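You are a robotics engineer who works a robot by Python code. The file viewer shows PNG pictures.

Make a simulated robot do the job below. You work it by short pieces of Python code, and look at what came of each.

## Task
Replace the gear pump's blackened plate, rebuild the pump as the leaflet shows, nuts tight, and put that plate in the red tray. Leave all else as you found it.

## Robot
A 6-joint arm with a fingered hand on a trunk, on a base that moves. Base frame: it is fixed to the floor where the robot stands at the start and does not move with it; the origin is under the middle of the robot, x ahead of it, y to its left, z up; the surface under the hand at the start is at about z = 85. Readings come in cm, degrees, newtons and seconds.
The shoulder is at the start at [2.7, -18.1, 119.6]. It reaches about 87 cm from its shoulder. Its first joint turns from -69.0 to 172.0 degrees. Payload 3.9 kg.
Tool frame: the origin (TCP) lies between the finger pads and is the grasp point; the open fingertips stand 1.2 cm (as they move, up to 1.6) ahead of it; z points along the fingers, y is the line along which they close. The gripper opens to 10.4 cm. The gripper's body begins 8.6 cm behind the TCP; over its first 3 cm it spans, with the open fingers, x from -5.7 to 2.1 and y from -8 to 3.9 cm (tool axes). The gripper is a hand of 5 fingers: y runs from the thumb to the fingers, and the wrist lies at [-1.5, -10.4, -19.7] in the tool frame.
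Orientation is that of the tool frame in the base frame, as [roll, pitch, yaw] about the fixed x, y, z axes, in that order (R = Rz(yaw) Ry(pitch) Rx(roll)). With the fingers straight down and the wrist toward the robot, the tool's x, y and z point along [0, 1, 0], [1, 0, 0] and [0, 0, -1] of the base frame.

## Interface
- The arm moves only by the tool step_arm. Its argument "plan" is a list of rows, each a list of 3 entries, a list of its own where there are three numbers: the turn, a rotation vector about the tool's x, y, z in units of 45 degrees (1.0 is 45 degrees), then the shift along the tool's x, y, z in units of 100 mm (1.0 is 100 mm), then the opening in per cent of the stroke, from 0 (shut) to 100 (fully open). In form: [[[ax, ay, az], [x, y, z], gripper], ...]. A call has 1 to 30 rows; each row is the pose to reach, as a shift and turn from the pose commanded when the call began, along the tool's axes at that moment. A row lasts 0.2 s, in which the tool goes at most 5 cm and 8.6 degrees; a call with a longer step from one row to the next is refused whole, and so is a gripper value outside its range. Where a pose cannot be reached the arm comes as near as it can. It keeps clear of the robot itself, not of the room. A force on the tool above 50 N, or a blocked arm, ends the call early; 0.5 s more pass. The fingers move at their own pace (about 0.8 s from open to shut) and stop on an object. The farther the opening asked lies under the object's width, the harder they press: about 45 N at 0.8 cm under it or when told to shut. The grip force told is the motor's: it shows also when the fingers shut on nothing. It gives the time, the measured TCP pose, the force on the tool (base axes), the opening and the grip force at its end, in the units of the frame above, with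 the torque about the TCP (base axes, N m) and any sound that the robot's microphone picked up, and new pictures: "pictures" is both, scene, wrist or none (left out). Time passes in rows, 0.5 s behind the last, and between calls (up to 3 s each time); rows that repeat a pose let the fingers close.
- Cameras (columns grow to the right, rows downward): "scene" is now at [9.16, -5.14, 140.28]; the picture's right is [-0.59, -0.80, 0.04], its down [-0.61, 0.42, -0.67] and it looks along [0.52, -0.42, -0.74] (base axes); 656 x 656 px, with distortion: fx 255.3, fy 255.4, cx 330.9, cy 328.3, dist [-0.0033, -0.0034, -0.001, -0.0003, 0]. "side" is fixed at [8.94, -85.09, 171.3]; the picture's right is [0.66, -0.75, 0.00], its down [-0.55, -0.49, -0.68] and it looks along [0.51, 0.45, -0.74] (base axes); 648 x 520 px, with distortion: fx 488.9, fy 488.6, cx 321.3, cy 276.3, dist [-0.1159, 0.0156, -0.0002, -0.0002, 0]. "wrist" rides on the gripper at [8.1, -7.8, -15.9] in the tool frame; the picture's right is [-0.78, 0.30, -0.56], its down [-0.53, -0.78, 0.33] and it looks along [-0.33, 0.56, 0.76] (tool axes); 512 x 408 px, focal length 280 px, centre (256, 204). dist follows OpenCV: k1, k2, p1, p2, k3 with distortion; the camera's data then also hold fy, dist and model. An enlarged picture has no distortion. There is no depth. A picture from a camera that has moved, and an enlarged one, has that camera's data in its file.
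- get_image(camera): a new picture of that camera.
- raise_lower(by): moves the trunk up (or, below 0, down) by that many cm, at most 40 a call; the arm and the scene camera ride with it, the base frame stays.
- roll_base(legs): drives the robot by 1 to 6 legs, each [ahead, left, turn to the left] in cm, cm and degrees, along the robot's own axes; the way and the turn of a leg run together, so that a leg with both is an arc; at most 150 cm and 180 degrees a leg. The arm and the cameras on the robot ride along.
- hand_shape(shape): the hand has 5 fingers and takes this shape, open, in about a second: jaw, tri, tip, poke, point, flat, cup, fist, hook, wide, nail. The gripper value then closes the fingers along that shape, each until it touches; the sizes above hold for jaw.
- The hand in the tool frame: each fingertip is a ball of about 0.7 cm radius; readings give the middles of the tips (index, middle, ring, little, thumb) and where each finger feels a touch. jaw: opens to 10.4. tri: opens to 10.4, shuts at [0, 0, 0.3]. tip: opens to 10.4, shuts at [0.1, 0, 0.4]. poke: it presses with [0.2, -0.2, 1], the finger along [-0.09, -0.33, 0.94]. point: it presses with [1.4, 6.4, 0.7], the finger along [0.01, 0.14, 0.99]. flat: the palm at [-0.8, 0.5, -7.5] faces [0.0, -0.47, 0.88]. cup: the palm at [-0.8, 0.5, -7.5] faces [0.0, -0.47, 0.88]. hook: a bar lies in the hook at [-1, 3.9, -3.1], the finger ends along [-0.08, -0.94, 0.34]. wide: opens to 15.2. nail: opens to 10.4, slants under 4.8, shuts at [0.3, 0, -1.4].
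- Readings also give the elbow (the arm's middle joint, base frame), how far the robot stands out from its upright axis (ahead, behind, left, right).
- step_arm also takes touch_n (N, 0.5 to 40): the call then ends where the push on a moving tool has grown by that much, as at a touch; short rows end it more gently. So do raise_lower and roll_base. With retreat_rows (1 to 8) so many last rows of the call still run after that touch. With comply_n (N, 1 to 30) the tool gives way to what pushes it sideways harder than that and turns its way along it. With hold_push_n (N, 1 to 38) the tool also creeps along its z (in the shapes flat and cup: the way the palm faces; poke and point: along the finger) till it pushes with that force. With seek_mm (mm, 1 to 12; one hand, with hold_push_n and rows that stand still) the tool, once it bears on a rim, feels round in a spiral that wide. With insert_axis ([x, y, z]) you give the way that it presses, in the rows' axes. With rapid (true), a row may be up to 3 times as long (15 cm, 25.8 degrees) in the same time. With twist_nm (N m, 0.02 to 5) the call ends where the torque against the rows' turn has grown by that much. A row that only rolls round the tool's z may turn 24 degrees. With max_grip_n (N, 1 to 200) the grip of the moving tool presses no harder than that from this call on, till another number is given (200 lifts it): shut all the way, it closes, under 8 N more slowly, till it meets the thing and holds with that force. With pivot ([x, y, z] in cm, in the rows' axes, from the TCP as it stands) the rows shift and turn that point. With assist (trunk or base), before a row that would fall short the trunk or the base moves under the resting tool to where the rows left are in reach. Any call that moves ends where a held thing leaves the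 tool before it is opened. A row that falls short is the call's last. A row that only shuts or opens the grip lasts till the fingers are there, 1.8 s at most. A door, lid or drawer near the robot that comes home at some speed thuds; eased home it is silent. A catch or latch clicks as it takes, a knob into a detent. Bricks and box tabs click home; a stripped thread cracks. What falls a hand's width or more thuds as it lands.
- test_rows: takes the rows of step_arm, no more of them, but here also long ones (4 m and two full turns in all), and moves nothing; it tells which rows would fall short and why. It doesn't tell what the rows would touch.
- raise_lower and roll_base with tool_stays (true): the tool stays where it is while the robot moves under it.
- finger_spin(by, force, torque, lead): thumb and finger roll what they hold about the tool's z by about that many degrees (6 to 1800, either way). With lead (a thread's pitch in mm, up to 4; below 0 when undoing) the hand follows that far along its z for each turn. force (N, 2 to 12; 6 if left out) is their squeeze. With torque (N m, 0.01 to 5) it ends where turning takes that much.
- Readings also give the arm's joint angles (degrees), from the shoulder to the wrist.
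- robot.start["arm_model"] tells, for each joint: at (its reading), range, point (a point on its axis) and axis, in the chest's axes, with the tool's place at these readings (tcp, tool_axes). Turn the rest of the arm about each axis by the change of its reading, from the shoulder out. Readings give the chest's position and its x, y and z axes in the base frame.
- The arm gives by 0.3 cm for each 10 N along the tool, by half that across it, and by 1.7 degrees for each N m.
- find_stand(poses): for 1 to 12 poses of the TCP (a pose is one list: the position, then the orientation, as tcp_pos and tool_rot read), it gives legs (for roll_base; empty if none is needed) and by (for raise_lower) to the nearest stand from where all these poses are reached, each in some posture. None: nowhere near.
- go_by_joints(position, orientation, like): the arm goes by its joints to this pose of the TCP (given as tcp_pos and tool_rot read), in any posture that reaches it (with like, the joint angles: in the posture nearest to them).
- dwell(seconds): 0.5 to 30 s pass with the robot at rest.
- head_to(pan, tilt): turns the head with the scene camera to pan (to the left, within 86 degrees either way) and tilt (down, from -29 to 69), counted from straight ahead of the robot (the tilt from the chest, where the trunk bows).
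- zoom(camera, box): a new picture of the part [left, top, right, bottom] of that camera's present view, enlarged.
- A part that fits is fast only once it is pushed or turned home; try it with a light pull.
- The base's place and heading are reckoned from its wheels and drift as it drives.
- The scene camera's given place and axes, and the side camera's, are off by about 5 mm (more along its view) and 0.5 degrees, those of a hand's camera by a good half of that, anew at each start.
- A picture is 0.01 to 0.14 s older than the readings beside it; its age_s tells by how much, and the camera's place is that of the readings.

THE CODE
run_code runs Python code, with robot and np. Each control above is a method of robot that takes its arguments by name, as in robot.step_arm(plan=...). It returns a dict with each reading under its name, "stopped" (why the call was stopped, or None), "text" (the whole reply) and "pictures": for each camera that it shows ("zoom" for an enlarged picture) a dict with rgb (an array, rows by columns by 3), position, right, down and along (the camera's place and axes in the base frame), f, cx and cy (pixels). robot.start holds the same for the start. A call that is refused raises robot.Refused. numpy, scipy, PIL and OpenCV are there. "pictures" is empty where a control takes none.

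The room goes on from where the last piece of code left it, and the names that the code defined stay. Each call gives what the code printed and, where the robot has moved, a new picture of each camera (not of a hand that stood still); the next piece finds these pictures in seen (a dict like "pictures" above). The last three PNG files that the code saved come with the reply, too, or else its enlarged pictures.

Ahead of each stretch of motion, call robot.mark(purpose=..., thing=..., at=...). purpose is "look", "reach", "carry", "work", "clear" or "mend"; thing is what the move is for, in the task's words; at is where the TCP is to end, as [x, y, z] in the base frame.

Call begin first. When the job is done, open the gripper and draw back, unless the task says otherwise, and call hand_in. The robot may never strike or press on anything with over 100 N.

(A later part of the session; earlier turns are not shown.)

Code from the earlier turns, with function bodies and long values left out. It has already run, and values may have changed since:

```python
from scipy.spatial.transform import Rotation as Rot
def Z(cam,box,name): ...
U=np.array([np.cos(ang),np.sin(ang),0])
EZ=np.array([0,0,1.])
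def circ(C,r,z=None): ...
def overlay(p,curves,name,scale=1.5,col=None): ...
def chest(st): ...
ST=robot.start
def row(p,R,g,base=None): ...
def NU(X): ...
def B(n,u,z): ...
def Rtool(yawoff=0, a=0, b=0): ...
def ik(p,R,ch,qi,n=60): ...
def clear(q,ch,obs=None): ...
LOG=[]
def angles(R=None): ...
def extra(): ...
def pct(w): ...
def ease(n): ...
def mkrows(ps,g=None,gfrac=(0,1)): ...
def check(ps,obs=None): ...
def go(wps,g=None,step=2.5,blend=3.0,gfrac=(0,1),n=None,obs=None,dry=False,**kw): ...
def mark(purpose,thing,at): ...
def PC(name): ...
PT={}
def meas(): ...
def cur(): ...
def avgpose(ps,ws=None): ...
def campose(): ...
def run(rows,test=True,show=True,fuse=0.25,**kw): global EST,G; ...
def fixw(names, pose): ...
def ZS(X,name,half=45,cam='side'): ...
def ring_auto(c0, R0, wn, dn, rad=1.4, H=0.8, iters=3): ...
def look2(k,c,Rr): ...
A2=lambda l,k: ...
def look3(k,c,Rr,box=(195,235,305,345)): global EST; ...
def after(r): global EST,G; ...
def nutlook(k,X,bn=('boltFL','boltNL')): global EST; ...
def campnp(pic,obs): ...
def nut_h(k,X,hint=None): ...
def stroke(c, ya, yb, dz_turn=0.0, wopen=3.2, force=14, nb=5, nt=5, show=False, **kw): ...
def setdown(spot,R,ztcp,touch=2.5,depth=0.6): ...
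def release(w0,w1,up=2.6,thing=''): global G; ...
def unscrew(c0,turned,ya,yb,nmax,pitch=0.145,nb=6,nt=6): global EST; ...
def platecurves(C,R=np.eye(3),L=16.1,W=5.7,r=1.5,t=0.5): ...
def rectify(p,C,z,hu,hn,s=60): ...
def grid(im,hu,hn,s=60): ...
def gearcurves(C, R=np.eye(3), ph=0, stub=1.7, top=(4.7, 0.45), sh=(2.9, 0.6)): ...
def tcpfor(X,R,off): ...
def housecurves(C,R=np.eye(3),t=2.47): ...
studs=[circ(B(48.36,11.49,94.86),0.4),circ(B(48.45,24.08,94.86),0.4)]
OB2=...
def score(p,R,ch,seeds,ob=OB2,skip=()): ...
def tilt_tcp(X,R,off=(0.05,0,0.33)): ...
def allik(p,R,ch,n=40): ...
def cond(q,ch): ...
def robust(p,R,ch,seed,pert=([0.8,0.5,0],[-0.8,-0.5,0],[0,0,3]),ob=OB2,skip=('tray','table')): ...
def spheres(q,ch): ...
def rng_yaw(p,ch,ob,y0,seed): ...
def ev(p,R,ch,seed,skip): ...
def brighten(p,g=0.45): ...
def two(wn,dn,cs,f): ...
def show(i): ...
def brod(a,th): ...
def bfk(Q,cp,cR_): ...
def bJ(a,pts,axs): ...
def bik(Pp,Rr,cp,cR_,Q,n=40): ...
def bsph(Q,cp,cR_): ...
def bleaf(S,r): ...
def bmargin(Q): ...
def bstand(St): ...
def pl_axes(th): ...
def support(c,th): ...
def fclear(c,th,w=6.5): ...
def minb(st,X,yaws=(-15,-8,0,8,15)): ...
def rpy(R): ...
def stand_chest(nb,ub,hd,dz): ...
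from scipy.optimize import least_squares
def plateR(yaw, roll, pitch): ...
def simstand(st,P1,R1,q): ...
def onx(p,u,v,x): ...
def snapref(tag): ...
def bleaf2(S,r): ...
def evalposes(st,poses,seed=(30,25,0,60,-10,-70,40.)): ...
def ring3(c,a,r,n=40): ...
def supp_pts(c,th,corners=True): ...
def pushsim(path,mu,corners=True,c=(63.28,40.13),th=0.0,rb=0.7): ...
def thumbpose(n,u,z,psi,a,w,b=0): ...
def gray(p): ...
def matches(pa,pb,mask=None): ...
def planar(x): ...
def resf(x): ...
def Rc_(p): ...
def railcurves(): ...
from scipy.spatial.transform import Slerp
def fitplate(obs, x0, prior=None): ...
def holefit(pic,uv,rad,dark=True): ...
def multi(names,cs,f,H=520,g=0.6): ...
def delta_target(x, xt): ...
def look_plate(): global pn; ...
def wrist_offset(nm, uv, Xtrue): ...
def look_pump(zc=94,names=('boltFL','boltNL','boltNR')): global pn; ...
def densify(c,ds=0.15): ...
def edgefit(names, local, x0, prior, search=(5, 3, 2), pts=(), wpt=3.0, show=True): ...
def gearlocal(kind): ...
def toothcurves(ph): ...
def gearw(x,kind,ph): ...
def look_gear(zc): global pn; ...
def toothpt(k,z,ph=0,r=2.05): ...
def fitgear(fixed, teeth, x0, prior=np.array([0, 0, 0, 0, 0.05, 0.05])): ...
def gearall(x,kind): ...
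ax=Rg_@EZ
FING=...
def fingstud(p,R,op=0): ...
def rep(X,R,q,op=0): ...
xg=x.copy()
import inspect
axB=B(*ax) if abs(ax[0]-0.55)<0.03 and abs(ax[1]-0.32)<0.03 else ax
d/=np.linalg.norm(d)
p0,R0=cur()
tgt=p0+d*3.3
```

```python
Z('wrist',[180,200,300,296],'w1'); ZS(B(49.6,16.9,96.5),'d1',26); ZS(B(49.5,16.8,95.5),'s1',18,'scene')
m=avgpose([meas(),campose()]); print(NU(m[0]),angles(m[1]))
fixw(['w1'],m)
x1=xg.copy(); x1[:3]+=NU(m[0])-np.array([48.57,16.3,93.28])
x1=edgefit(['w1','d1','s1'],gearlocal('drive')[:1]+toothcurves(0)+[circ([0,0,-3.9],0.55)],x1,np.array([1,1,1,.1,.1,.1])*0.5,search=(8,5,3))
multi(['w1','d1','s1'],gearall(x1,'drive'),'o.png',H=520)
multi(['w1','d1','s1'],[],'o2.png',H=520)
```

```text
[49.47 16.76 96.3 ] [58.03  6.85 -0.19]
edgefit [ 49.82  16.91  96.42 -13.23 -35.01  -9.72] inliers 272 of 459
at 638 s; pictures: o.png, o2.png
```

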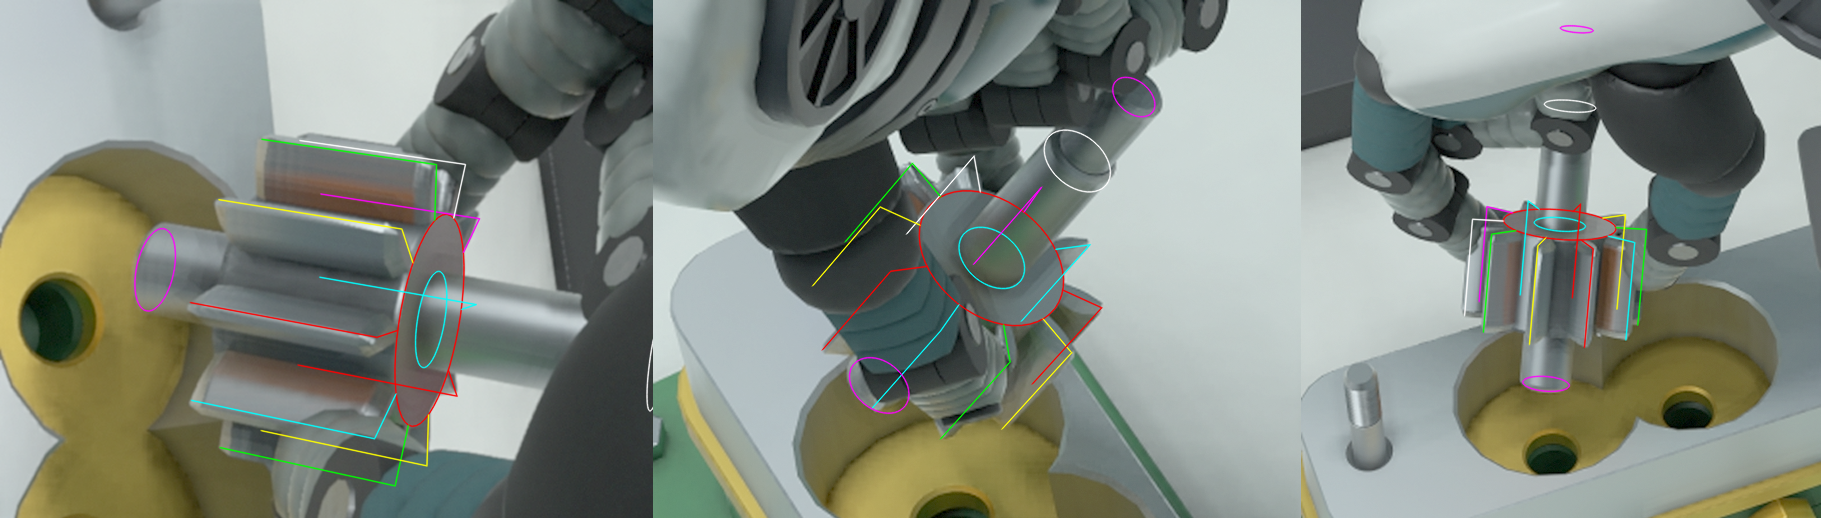

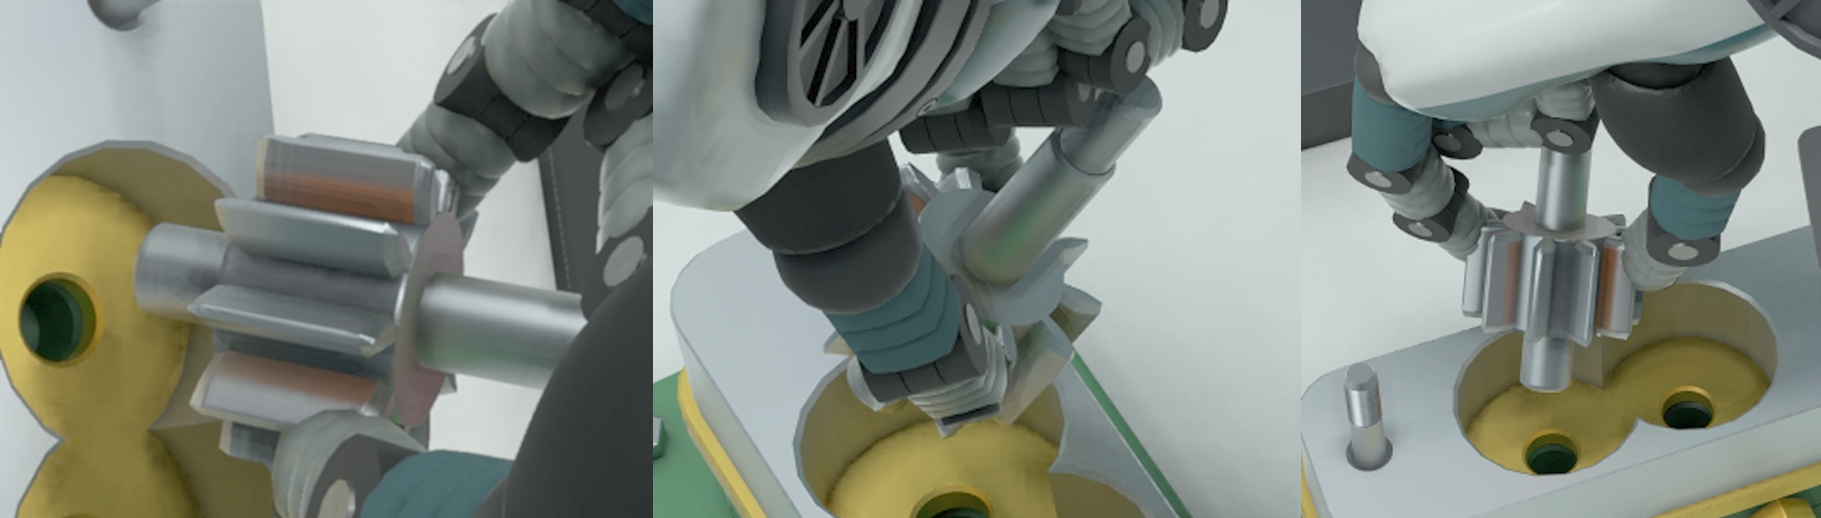

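```python
x1=edgefit(['w1','d1','s1'],gearlocal('drive')+toothcurves(0)+[circ([0,0,-3.9],0.55)],x1,np.array([1,1,1,.1,.1,.1])*0.5,search=(5,3,2),pts=[('d1',(0,0,4.75),np.array([486,97.]))],wpt=1.0)
Rg=plateR(*x1[3:]); Cg=B(*x1[:3]); pm,Rm_=m
axT=Rm_.T@Rg@EZ; CT_=Rm_.T@(Cg-pm); RgT=Rm_.T@Rg
print('axis in tool',axT,np.degrees(np.arccos(-axT[2])),'C in tool',CT_)
for f in (ST['fingertips'][0],ST['fingertips'][4]): print('ball in gear frame',NU(RgT.T@(np.array(f)-CT_)))
def upright(yaw):
    R1=Rtool(yaw,45,0); a=R1@axT; v=np.cross(a,EZ); R1=Rot.from_rotvec(v/np.linalg.norm(v)*np.arcsin(np.linalg.norm(v))).as_matrix()@R1
    return R1
ch=chest(ST); q=np.array(ST['joint angles'])
for yaw in (60,80,90,100,105,110,115,120):
    R1=upright(yaw)
    for zt in (96.5,93.4):
        p=B(48.40,15.98,zt)-R1@CT_; q,e=ik(p,R1,ch,q,100); c=clear(q,ch,OB2)
        tips=[NU(p+R1@np.array(f)) for f in (ST['fingertips'][0],ST['fingertips'][4])]
        print(yaw,zt,np.round(angles(R1),1),NU(p),'e',round(e,2),np.round(q),'cd',round(cond(q,ch),1),{k:c[k][0] for k in ('leaf','stud','table','col')},'fing',fingstud(p,R1,0),fingstud(p,R1,0.7),tips)
print(FING)
```

```text
edgefit [ 49.82  16.91  96.43 -13.42 -35.07  -9.54] inliers 351 of 439
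axis in tool [-0.68  0.02 -0.73] 43.018852534216336 C in tool [-0.39  0.06 -0.09]
ball in gear frame [ 0.51 -2.04 -0.47]
ball in gear frame [-0.69  2.03 -0.52]
60 96.5 [58.9 43.   1.6] [48.18 15.91 96.17] e 0.0 [ -8.   6.   0. 133.   6. -69. -55.] cd 6.2 {'leaf': 14.0, 'stud': 3.9, 'table': 13.3, 'col': -0.9} fing 1.5 1.4 [array([49.41, 14.14, 96.03]), array([47.22, 17.77, 95.98])]
60 93.4 [58.9 43.   1.6] [48.18 15.91 93.07] e 0.0 [-10.   6.   0. 129.   6. -63. -56.] cd 7.1 {'leaf': 13.8, 'stud': 1.1, 'table': 10.2, 'col': -1.3} fing -0.78 -0.55 [array([49.41, 14.14, 92.93]), array([47.22, 17.77, 92.88])]
80 96.5 [78.9 43.   1.6] [48.17 15.99 96.17] e 0.0 [-13.  33.   0. 133.  34. -58. -56.] cd 5.1 {'leaf': 11.9, 'stud': 4.5, 'table': 13.3, 'col': 9.5} fing 1.28 0.9 [array([48.72, 13.9 , 96.03]), array([47.9 , 18.06, 95.98])]
80 93.4 [78.9 43.   1.6] [48.17 15.99 93.07] e 0.0 [-14.  29.   0. 129.  34. -55. -62.] cd 6.0 {'leaf': 11.4, 'stud': 2.2, 'table': 10.2, 'col': 8.2} fing -0.35 -0.84 [array([48.72, 13.9 , 92.93]), array([47.9 , 18.06, 92.88])]
90 96.5 [88.9 43.   1.6] [48.18 16.03 96.17] e 0.0 [-15.  45.   0. 131.  50. -49. -62.] cd 4.9 {'leaf': 10.5, 'stud': 5.0, 'table': 13.3, 'col': 13.2} fing 1.33 0.86 [array([48.35, 13.88, 96.03]), array([48.27, 18.12, 95.98])]
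90 93.4 [88.9 43.   1.6] [48.18 16.03 93.07] e 0.0 [-15.  40.   0. 128.  50. -50. -69.] cd 5.7 {'leaf': 9.4, 'stud': 2.9, 'table': 10.2, 'col': 11.7} fing 0.15 -0.19 [array([48.35, 13.88, 92.93]), array([48.27, 18.12, 92.88])]
100 96.5 [98.9 43.   1.6] [48.19 16.07 96.17] e 0.0 [-15.  55.   0. 128.  68. -44. -74.] cd 4.6 {'leaf': 8.5, 'stud': 4.6, 'table': 13.3, 'col': 15.4} fing 1.49 0.95 [array([47.99, 13.92, 96.03]), array([48.64, 18.11, 95.98])]
100 93.4 [98.9 43.   1.6] [48.19 16.07 93.07] e 0.0 [-14.  48.   0. 125.  67. -47. -81.] cd 5.4 {'leaf': 7.4, 'stud': 2.4, 'table': 10.2, 'col': 13.8} fing 0.74 0.42 [array([47.99, 13.92, 92.93]), array([48.64, 18.11, 92.88])]
105 96.5 [103.9  43.    1.6] [48.2  16.09 96.17] e 0.0 [-13.  58.   0. 126.  77. -45. -83.] cd 4.5 {'leaf': 7.5, 'stud': 4.3, 'table': 13.3, 'col': 16.1} fing 1.58 1.06 [array([47.81, 13.96, 96.03]), array([48.83, 18.08, 95.98])]
105 93.4 [103.9  43.    1.6] [48.2  16.09 93.07] e 0.0 [-13.  51.   0. 123.  76. -48. -88.] cd 5.3 {'leaf': 6.4, 'stud': 2.0, 'table': 10.2, 'col': 14.4} fing 1.05 0.66 [array([47.81, 13.96, 92.93]), array([48.83, 18.08, 92.88])]
110 96.5 [108.9  43.    1.6] [48.21 16.1  96.17] e 0.0 [-11.  59.   0. 123.  86. -47. -91.] cd 4.6 {'leaf': 6.6, 'stud': 4.1, 'table': 13.3, 'col': 16.4} fing 1.67 1.2 [array([47.64, 14.02, 96.03]), array([49.01, 18.03, 95.98])]
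110 93.4 [108.9  43.    1.6] [48.21 16.1  93.07] e 0.0 [-10.  52.   0. 120.  83. -51. -96.] cd 5.5 {'leaf': 5.1, 'stud': 1.6, 'table': 10.2, 'col': 14.8} fing 1.31 0.88 [array([47.64, 14.02, 92.93]), array([49.01, 18.03, 92.88])]
115 96.5 [113.9  43.    1.6] [48.22 16.12 96.17] e 0.0 [ -8.  59.   0. 121.  93. -52. -99.] cd 4.9 {'leaf': 5.4, 'stud': 3.9, 'table': 13.3, 'col': 16.3} fing 1.78 1.38 [array([47.47, 14.09, 96.03]), array([49.19, 17.97, 95.98])]
115 93.4 [113.9  43.    1.6] [48.22 16.12 93.07] e 0.0 [  -8.   53.    0.  117.   89.  -56. -102.] cd 5.9 {'leaf': 3.9, 'stud': 1.2, 'table': 10.2, 'col': 14.8} fing 1.51 1.08 [array([47.47, 14.09, 92.93]), array([49.19, 17.97, 92.88])]
120 96.5 [118.9  43.    1.6] [48.23 16.14 96.17] e 0.0 [  -5.   58.    0.  117.   97.  -58. -105.] cd 5.4 {'leaf': 4.1, 'stud': 3.7, 'table': 13.3, 'col': 16.1} fing 1.91 1.57 [array([47.31, 14.18, 96.03]), array([49.36, 17.9 , 95.98])]
120 93.4 [118.9  43.    1.6] [48.23 16.14 93.07] e 0.0 [  -5.   52.    0.  114.   94.  -61. -108.] cd 6.3 {'leaf': 2.6, 'stud': 0.9, 'table': 10.2, 'col': 14.7} fing 1.69 1.3 [array([47.31, 14.18, 92.93]), array([49.36, 17.9 , 92.88])]
[((0.05, 2.2, 0.35), (0.05, 3.55, -1.1), 0.75), ((0.05, 3.55, -1.1), (0.2, 4.6, -3.5), 0.85), ((0.2, 4.6, -3.5), (0.5, 4.6, -7), 0.95), ((0, -2.2, 0.3), (0, -3.3, -2.1), 0.8), ((0, -3.3, -2.1), (0, -4.3, -5.5), 1.1)]
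at 638 s; pictures: none, as the robot has not moved
```

```python
R1=upright(105); p0,R0=cur()
sl=Slerp([0,1],Rot.from_matrix([R0,R1])); C0=p0+R0@CT_; C1=B(48.40,15.98,95.6)
ps=[]
for t in ease(22):
    R=sl(t).as_matrix(); Cc=C0+(C1-C0)*[t,t,t**3]+EZ*0.25*np.sin(np.pi*t)
    ps.append((Cc-R@CT_,R))
check(ps,OB2); print(min(fingstud(p,R,0) for p,R in ps), min((p+R@(CT_-3.9*axT))[2] for p,R in ps))
mark('carry','drive gear',ps[-1][0])
run(mkrows(ps)); extra()
Z('wrist',[130,160,330,408],'w1'); ZS(B(48.4,16,95),'d1',30); ZS(B(48.4,16,95),'s1',30,'scene')
```

```text
check: margin 17.1 max dq 4.4 {'leaf': (7.2, 'wrist'), 'stud': (3.6, 'palm'), 'gear': (11.3, 'palm'), 'table': (12.4, 'palm'), 'tray': (29.3, 'palm'), 'col': (10.1, 'upper')} q end [-13.  56.   0. 125.  77. -46. -84.]
1.21 91.69999999999999
t 642.4 stop: None | F(NUz) [-0.46 -1.33 -3.2 ] T [-0.01 -0.02 -0.01] w 2.95 gf 16.0 q [-13.8, 56.4, 0.0, 125.8, 76.3, -45.2, -83.7]
   meas avg [48.12 16.21 95.27] [104.15  43.24   1.31] EST [48.2  16.09 95.27] [103.87  42.99   1.63]
shape: tip | fingertips: [[0.0, 2.15, 0.26], [-0.81, -0.16, -5.95], [-2.52, -0.4, -6.59], [-3.7, -0.5, -6.94], [-0.01, -1.98, 0.17]] | touch: [[-0.09, 1.97, 0.09], -, -, -, [0.02, -1.92, -0.04]] | joints allow a turn about the tool's z of: [120.0, -60.0]
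at 642 s; pictures: scene, wrist, side, w1.png, d1.png, s1.png
```

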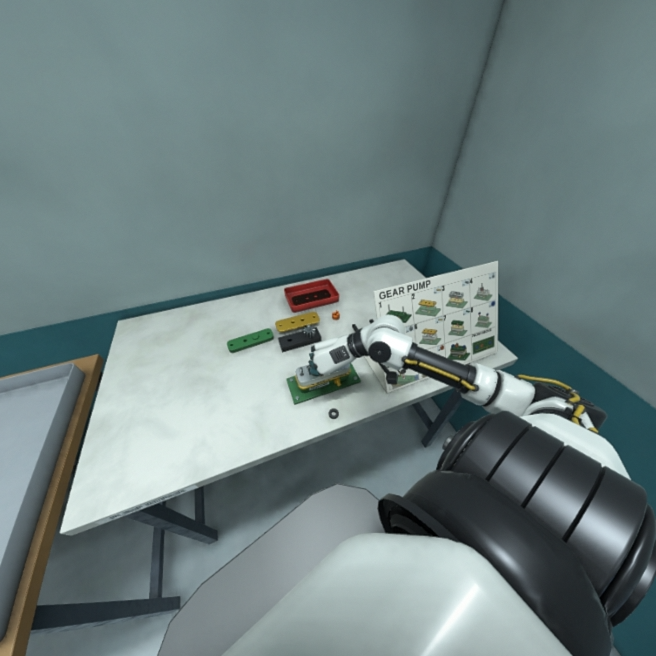

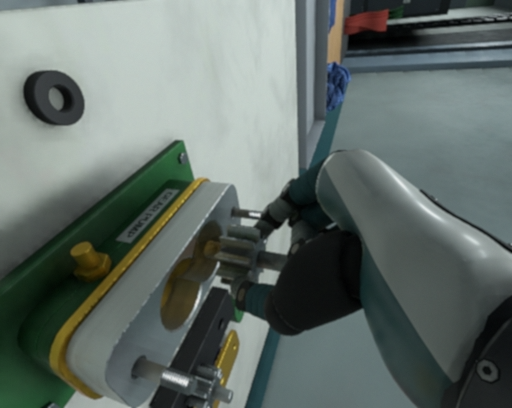

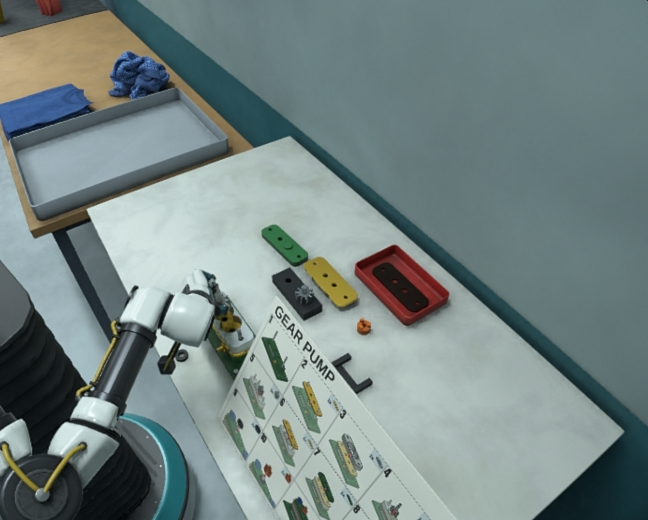

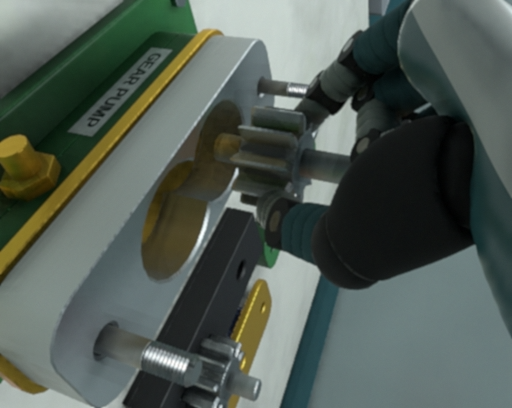

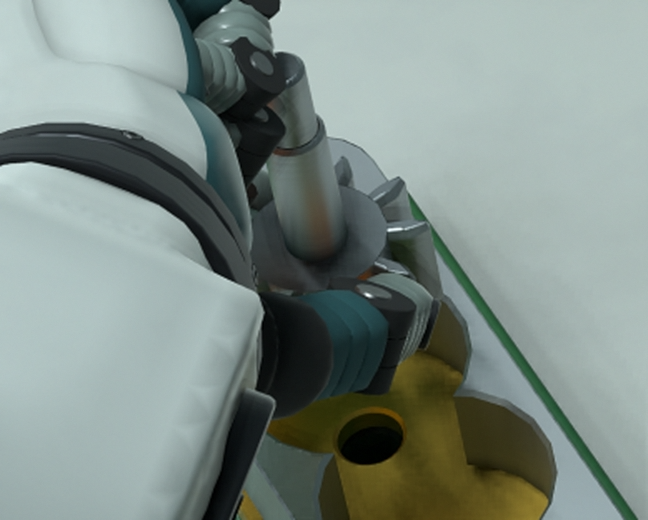

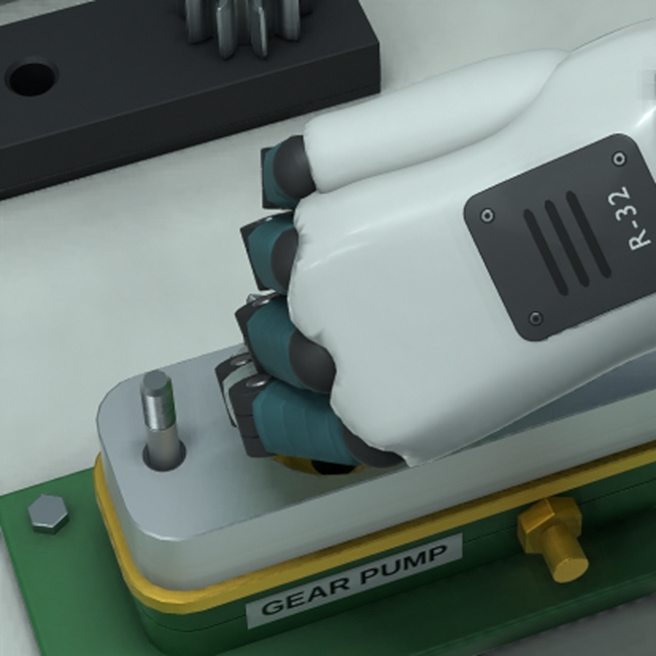

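```python
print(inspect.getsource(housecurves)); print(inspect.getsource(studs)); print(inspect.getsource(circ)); print({k:NU(v) for k,v in PT.items()})
Z('wrist',[110,130,330,408],'w0'); Z('wrist',[170,195,300,299],'w1'); ZS(B(48.4,16,95),'d1',26)
m=avgpose([meas(),campose()]); fixw(['w0','w1'],m)
def gearpose(pose):
    p,R=pose; Rg=R@RgT; a=NU(Rg@EZ)
    def f(v): return (plateR(*v)-Rg).ravel()
    s=least_squares(f,[40,0,0]); return np.r_[NU(p+R@CT_),s.x]
x2=gearpose(m); print(x2)
hc=housecurves(np.array([48.405,17.785,91.92,0.4,0,0])) if len(inspect.signature(housecurves).parameters)==1 else None
```

```text
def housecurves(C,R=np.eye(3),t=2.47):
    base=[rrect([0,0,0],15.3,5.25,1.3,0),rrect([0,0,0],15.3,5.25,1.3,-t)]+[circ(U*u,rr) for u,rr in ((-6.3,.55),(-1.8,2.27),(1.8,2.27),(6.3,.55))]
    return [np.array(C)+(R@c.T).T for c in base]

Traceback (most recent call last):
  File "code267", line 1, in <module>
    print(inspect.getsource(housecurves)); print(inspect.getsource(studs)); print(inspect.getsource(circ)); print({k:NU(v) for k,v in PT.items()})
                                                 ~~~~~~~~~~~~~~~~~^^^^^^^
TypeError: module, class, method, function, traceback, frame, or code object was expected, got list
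at 642 s; pictures: none, as the robot has not moved
```

```python
print({k:NU(v) for k,v in PT.items()})
Z('wrist',[110,130,330,408],'w0'); Z('wrist',[170,195,300,299],'w1'); ZS(B(48.4,16,95),'d1',26)
m=avgpose([meas(),campose()]); fixw(['w0','w1'],m)
def gearpose(pose):
    p,R=pose; Rg=R@RgT
    s=least_squares(lambda v:(plateR(*v)-Rg).ravel(),[40,0,0]); return np.r_[NU(p+R@CT_),s.x]
x2=gearpose(m); print(x2)
HC=housecurves(B(48.405,17.785,91.92),plateR(0.4,0,0))
multi(['w0','w1','d1'],gearall(x2,'drive')+HC+list(studs),'o.png',H=520)
overlay(brighten(PC('w0')),HC+list(studs),'o2.png',2.2)
```

```text
{'boltFL': array([51.56,  8.66, 86.37]), 'boltNL': array([45.15,  8.7 , 86.37]), 'boltNR': array([45.24, 26.91, 86.37]), 'boss': array([48.47, 19.56, 94.41]), 'holdL': array([66.5 , 12.25, 87.33]), 'holdR': array([66.47, 19.2 , 87.33]), 'hold_c1': array([68.96,  8.76, 87.33]), 'hold_c2': array([68.94, 22.73, 87.33]), 'hold_c3': array([64.01, 22.73, 87.33]), 'hold_c3b': array([64.08, 22.76, 85.04]), 'nutL': array([48.36, 11.49, 95.77]), 'nutR': array([48.42, 24.12, 95.77]), 'p1': array([63.26, 33.8 , 86.78]), 'p2': array([63.28, 38.33, 86.78]), 'p3': array([63.29, 41.94, 86.78]), 'p4': array([63.32, 46.44, 86.78]), 'shaft': array([48.38, 16.  , 96.58]), 'ring': array([37.37, 16.74, 85.86]), 'studR': array([48.46, 24.05, 94.86])}
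[48.32 16.1  95.6  30.28  0.17  0.29]
at 642 s; pictures: o.png, o2.png
```

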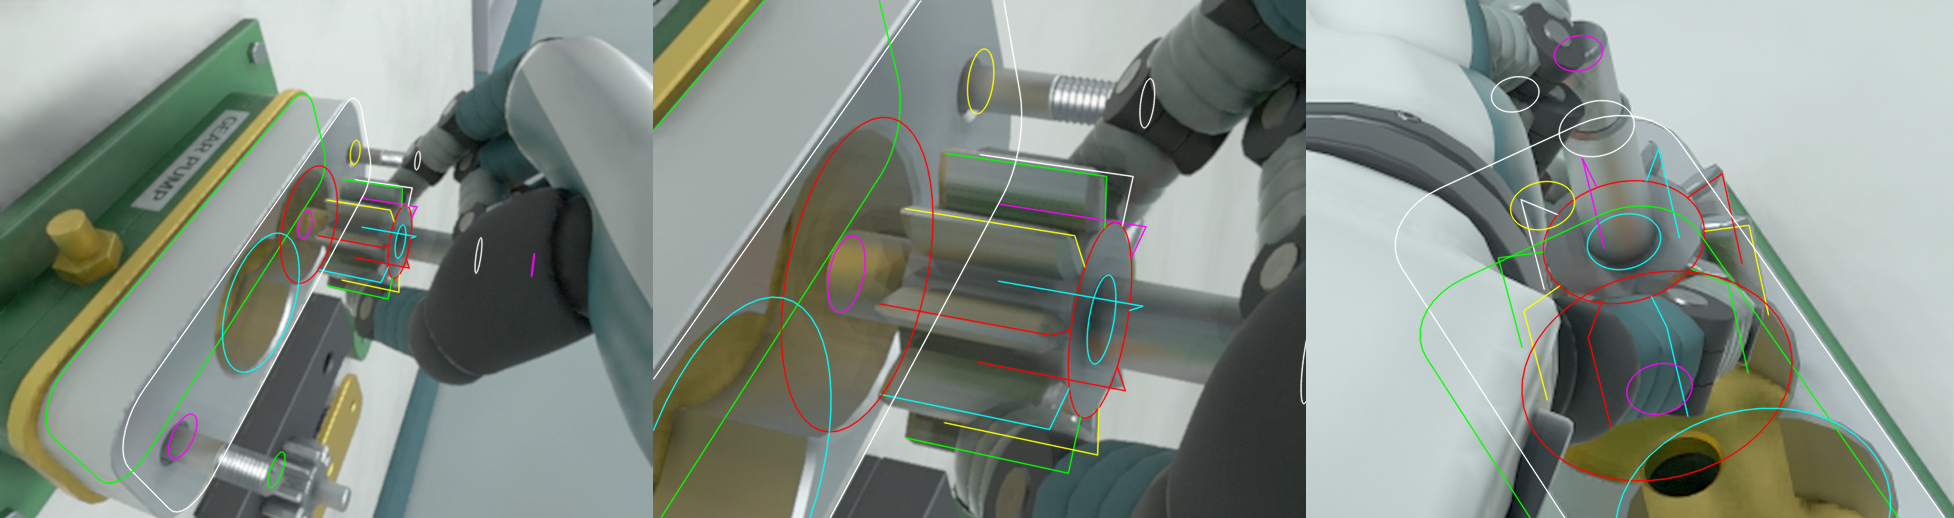

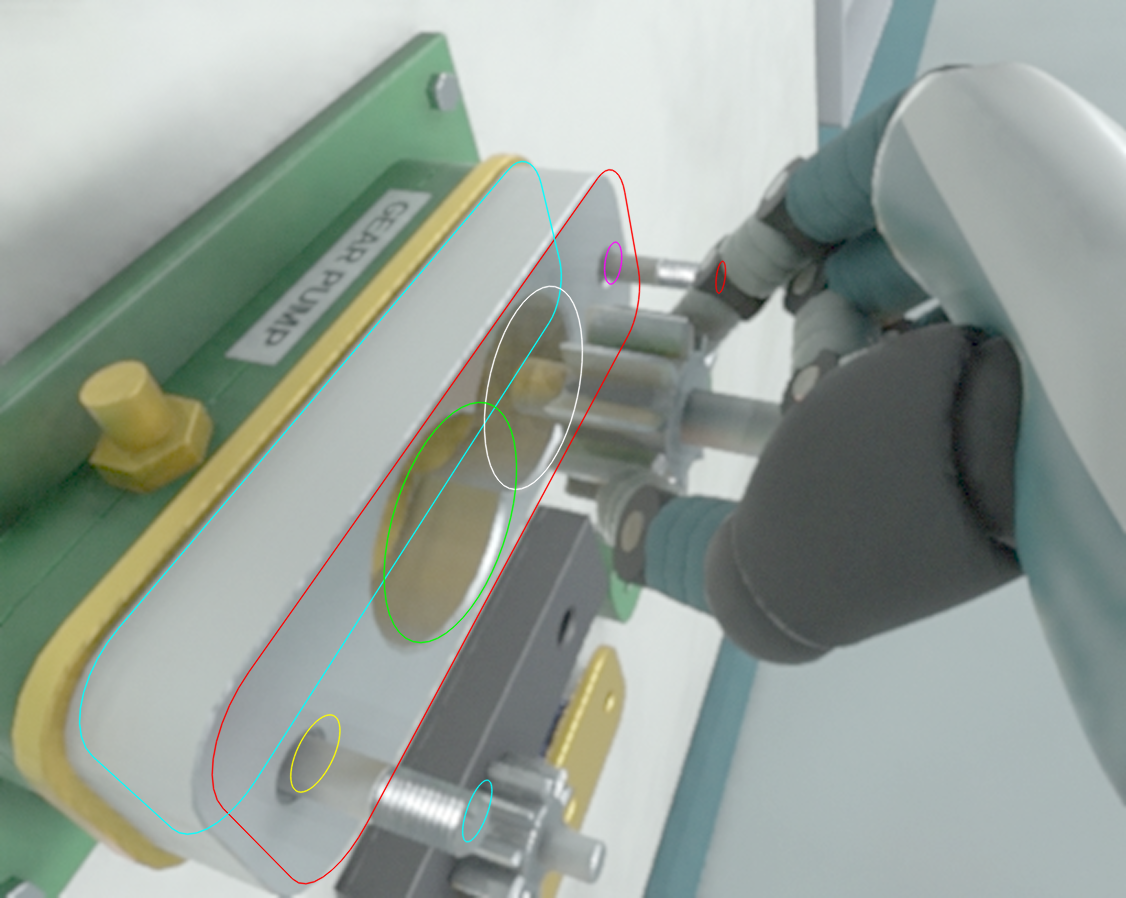

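```python
xh0=np.array([48.405,17.785,91.92,0.4,0,0])
def arc(c,r,a0,a1,z=0,n=20): return np.array([np.array(c)+B(r*np.cos(a),r*np.sin(a),z) for a in np.radians(np.linspace(a0,a1,n))])
hl=housecurves(np.zeros(3))
loc=[hl[0],arc(U*-1.8,2.27,130,410),arc(U*1.8,2.27,-50,230),hl[2],hl[5],circ(B(0,6.3,2.94),0.36),np.array([B(-2.625,-6.3,-2.45),B(-2.625,6.3,-2.45)])]
def truepose(nm,pose,loc,x0=xh0,pts=(),search=(9,6,3,2)):
    fixw([nm],pose)
    xh=edgefit([nm],loc,x0,np.array([3,3,3,2,2,2.]),search=search,pts=pts)
    Rd=plateR(*x0[3:])@plateR(*xh[3:]).T
    return (B(*x0[:3])+Rd@(pose[0]-B(*xh[:3])),Rd@pose[1])
bNL=plateR(0.4,0,0).T@(PT['boltNL']-B(*xh0[:3]))
tp=truepose('w0',m,loc,pts=[('w0',NU(bNL),np.array([447/2.2,90/2.2]))])
print(NU(tp[0]),angles(tp[1]))
fixw(['w0','w1'],tp); x2=gearpose(tp); print(x2)
GL=gearlocal('drive')+toothcurves(0)+[circ([0,0,-3.9],0.55)]
x3=edgefit(['w1','d1'],GL,x2,np.array([1,1,1,.1,.1,.1])*2,search=(5,3,2))
overlay(brighten(PC('w0')),HC+list(studs),'o2.png',2.2)
multi(['w1','d1'],gearall(x3,'drive')+HC[2:]+[circ(B(48.4,15.98,89.47),0.8)],'o.png',H=700)
```

```text
edgefit [48.33 18.12 91.92 -0.32  0.89  0.49] inliers 277 of 445
[48.22 15.91 95.29] [104.23  42.5    2.25]
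[48.43 15.8  95.62 31.   -0.34 -0.58]
edgefit [48.38 15.81 95.62 31.36 -0.54 -0.25] inliers 205 of 244
at 642 s; pictures: o2.png, o.png
```

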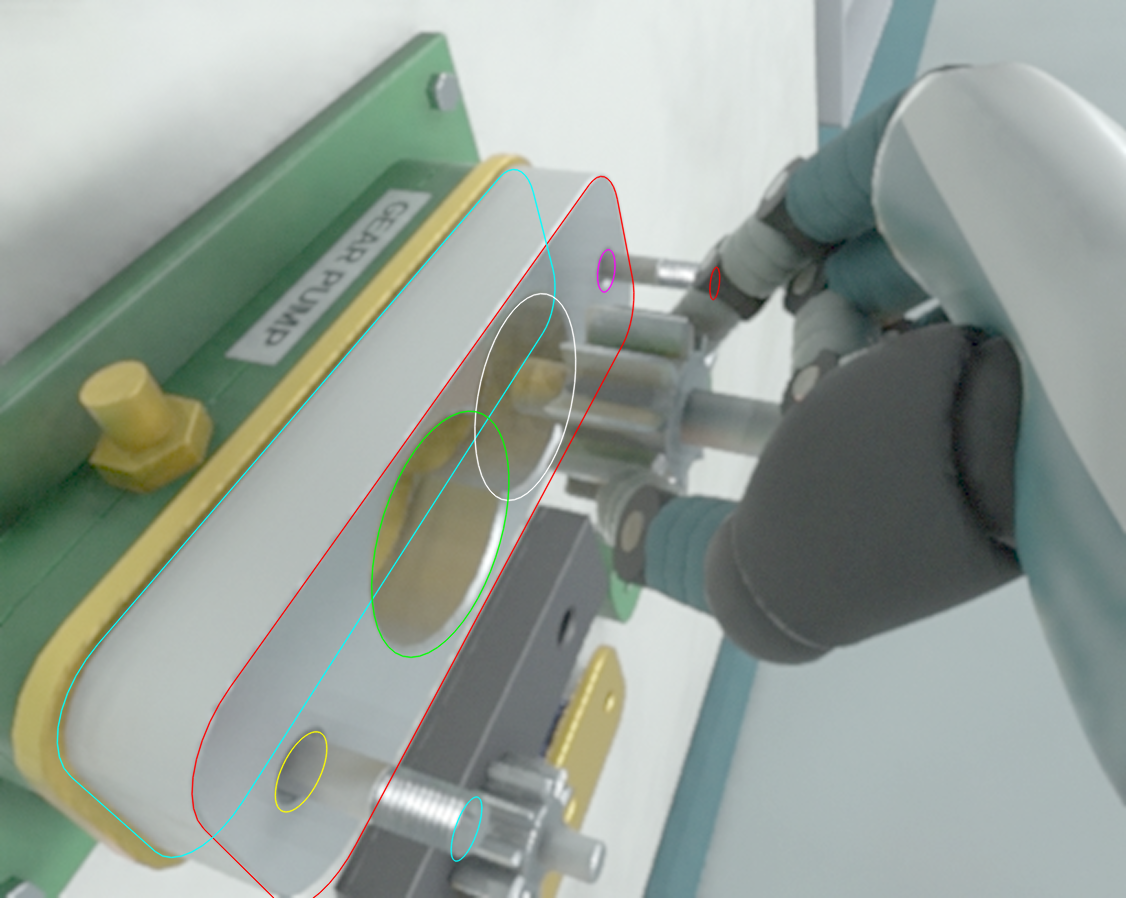

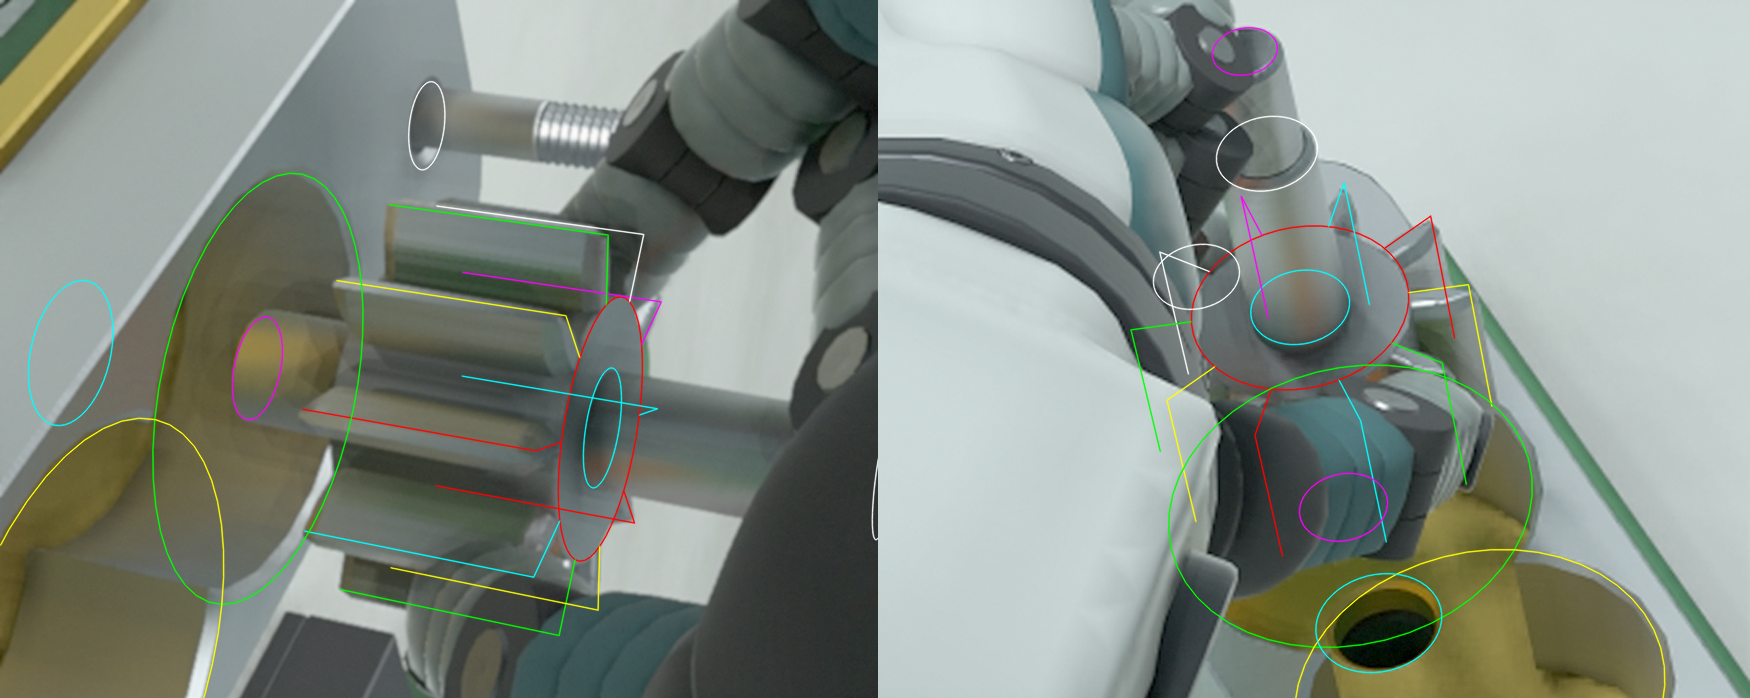

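```python
pn=(tp[0],tp[1],None)
xt=np.array([48.43,15.97,95.0,x3[3],0,0]); pA,RA=delta_target(x3,xt)
p0,R0=cur(); print(NU(pA-p0),angles(RA))
mark('carry','drive gear',pA-EZ*1.9)
rows=[row(p0+(pA-p0)*[0.6,0.6,0.3],Slerp([0,1],Rot.from_matrix([R0,RA]))(0.6).as_matrix(),0),row(pA+EZ*0.1,RA,0)]
rows+=[row(pA-EZ*z,RA,0) for z in (0.2,0.45,0.65,0.85,1.05,1.25,1.45,1.6,1.75,1.88)]
run(rows,touch_n=3); extra()
Z('wrist',[110,130,330,408],'w0'); Z('wrist',[170,195,300,299],'w1'); ZS(B(48.4,16,94),'d1',26)
```

```text
[ 0.05  0.16 -0.62] [103.94  43.58   1.53]
t 645.1 stop: None | F(NUz) [-0.44 -0.5  -2.  ] T [-0.03  0.01 -0.03] w 2.95 gf 15.9 q [-13.8, 51.2, 0.0, 122.8, 75.6, -46.7, -89.2]
   meas avg [48.11 16.3  92.77] [103.96  43.85   1.57] EST [48.22 16.26 92.77] [103.95  43.65   1.54]
shape: tip | fingertips: [[0.0, 2.15, 0.26], [-0.81, -0.16, -5.95], [-2.52, -0.4, -6.59], [-3.7, -0.5, -6.94], [-0.01, -1.98, 0.17]] | touch: [[0.03, 2.07, 0.15], -, -, -, [-0.02, -1.87, 0.0]] | joints allow a turn about the tool's z of: [80.0, -60.0]
at 645 s; pictures: scene, wrist, side, w0.png, w1.png, d1.png
```

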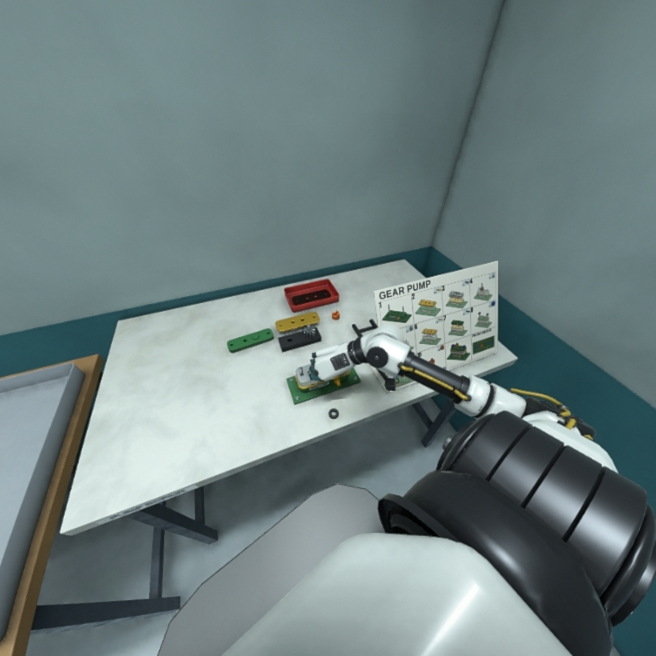

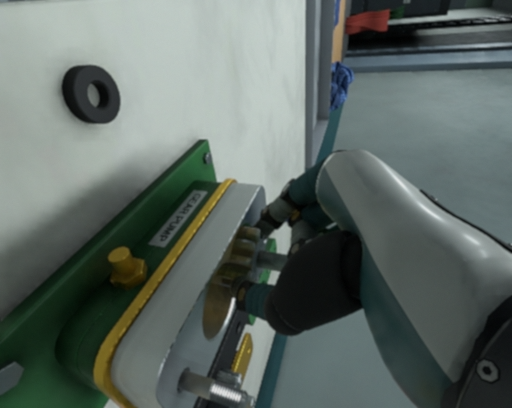

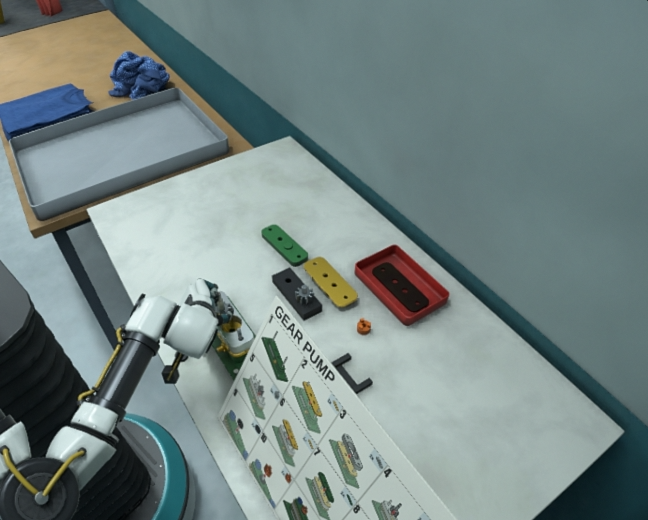

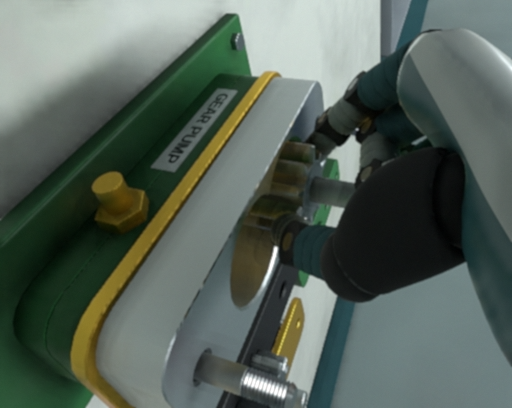

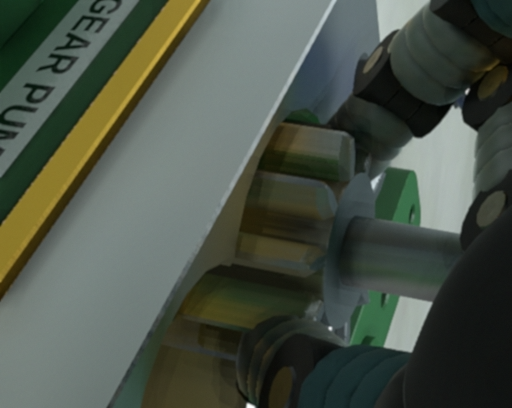

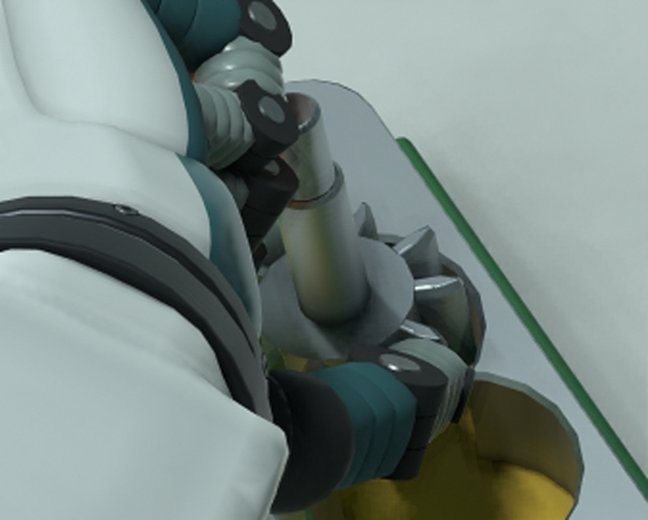

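```python
p0,R0=cur(); mark('clear','drive gear',p0)
run([row(p0,R0,pct(w)) for w in (2.9,3.3,3.7,4.2)],test=False); extra()
Z('wrist',[170,195,300,299],'w1'); ZS(B(48.4,16,94),'d1',26)
xs=np.array([48.42,15.98,91.87,x3[3],0,0])
multi(['d1'],gearall(xs,'drive'),'o.png',H=700)
```

```text
t 646.8 stop: None | F(NUz) [0.78 0.21 2.4 ] T [ 0.07 -0.01 -0.01] w 4.45 gf 0.1 q [-13.7, 51.1, 0.0, 122.8, 75.6, -46.8, -89.2]
   meas avg [48.28 16.22 92.74] [103.88  43.87   1.68] EST [48.22 16.26 92.77] [103.95  43.65   1.54]
mean force: [-0.06, -0.6, -0.22] | shape: tip | fingertips: [[0.01, 3.05, 0.43], [-0.8, -0.47, -4.84], [-2.52, -0.75, -5.56], [-3.6, -0.75, -6.18], [-0.02, -2.98, 0.18]] | touch: [[0.24, 3.27, 1.18], -, -, -, -] | joints allow a turn about the tool's z of: [80.0, -60.0]
at 647 s; pictures: scene, wrist, side, w1.png, o.png
```

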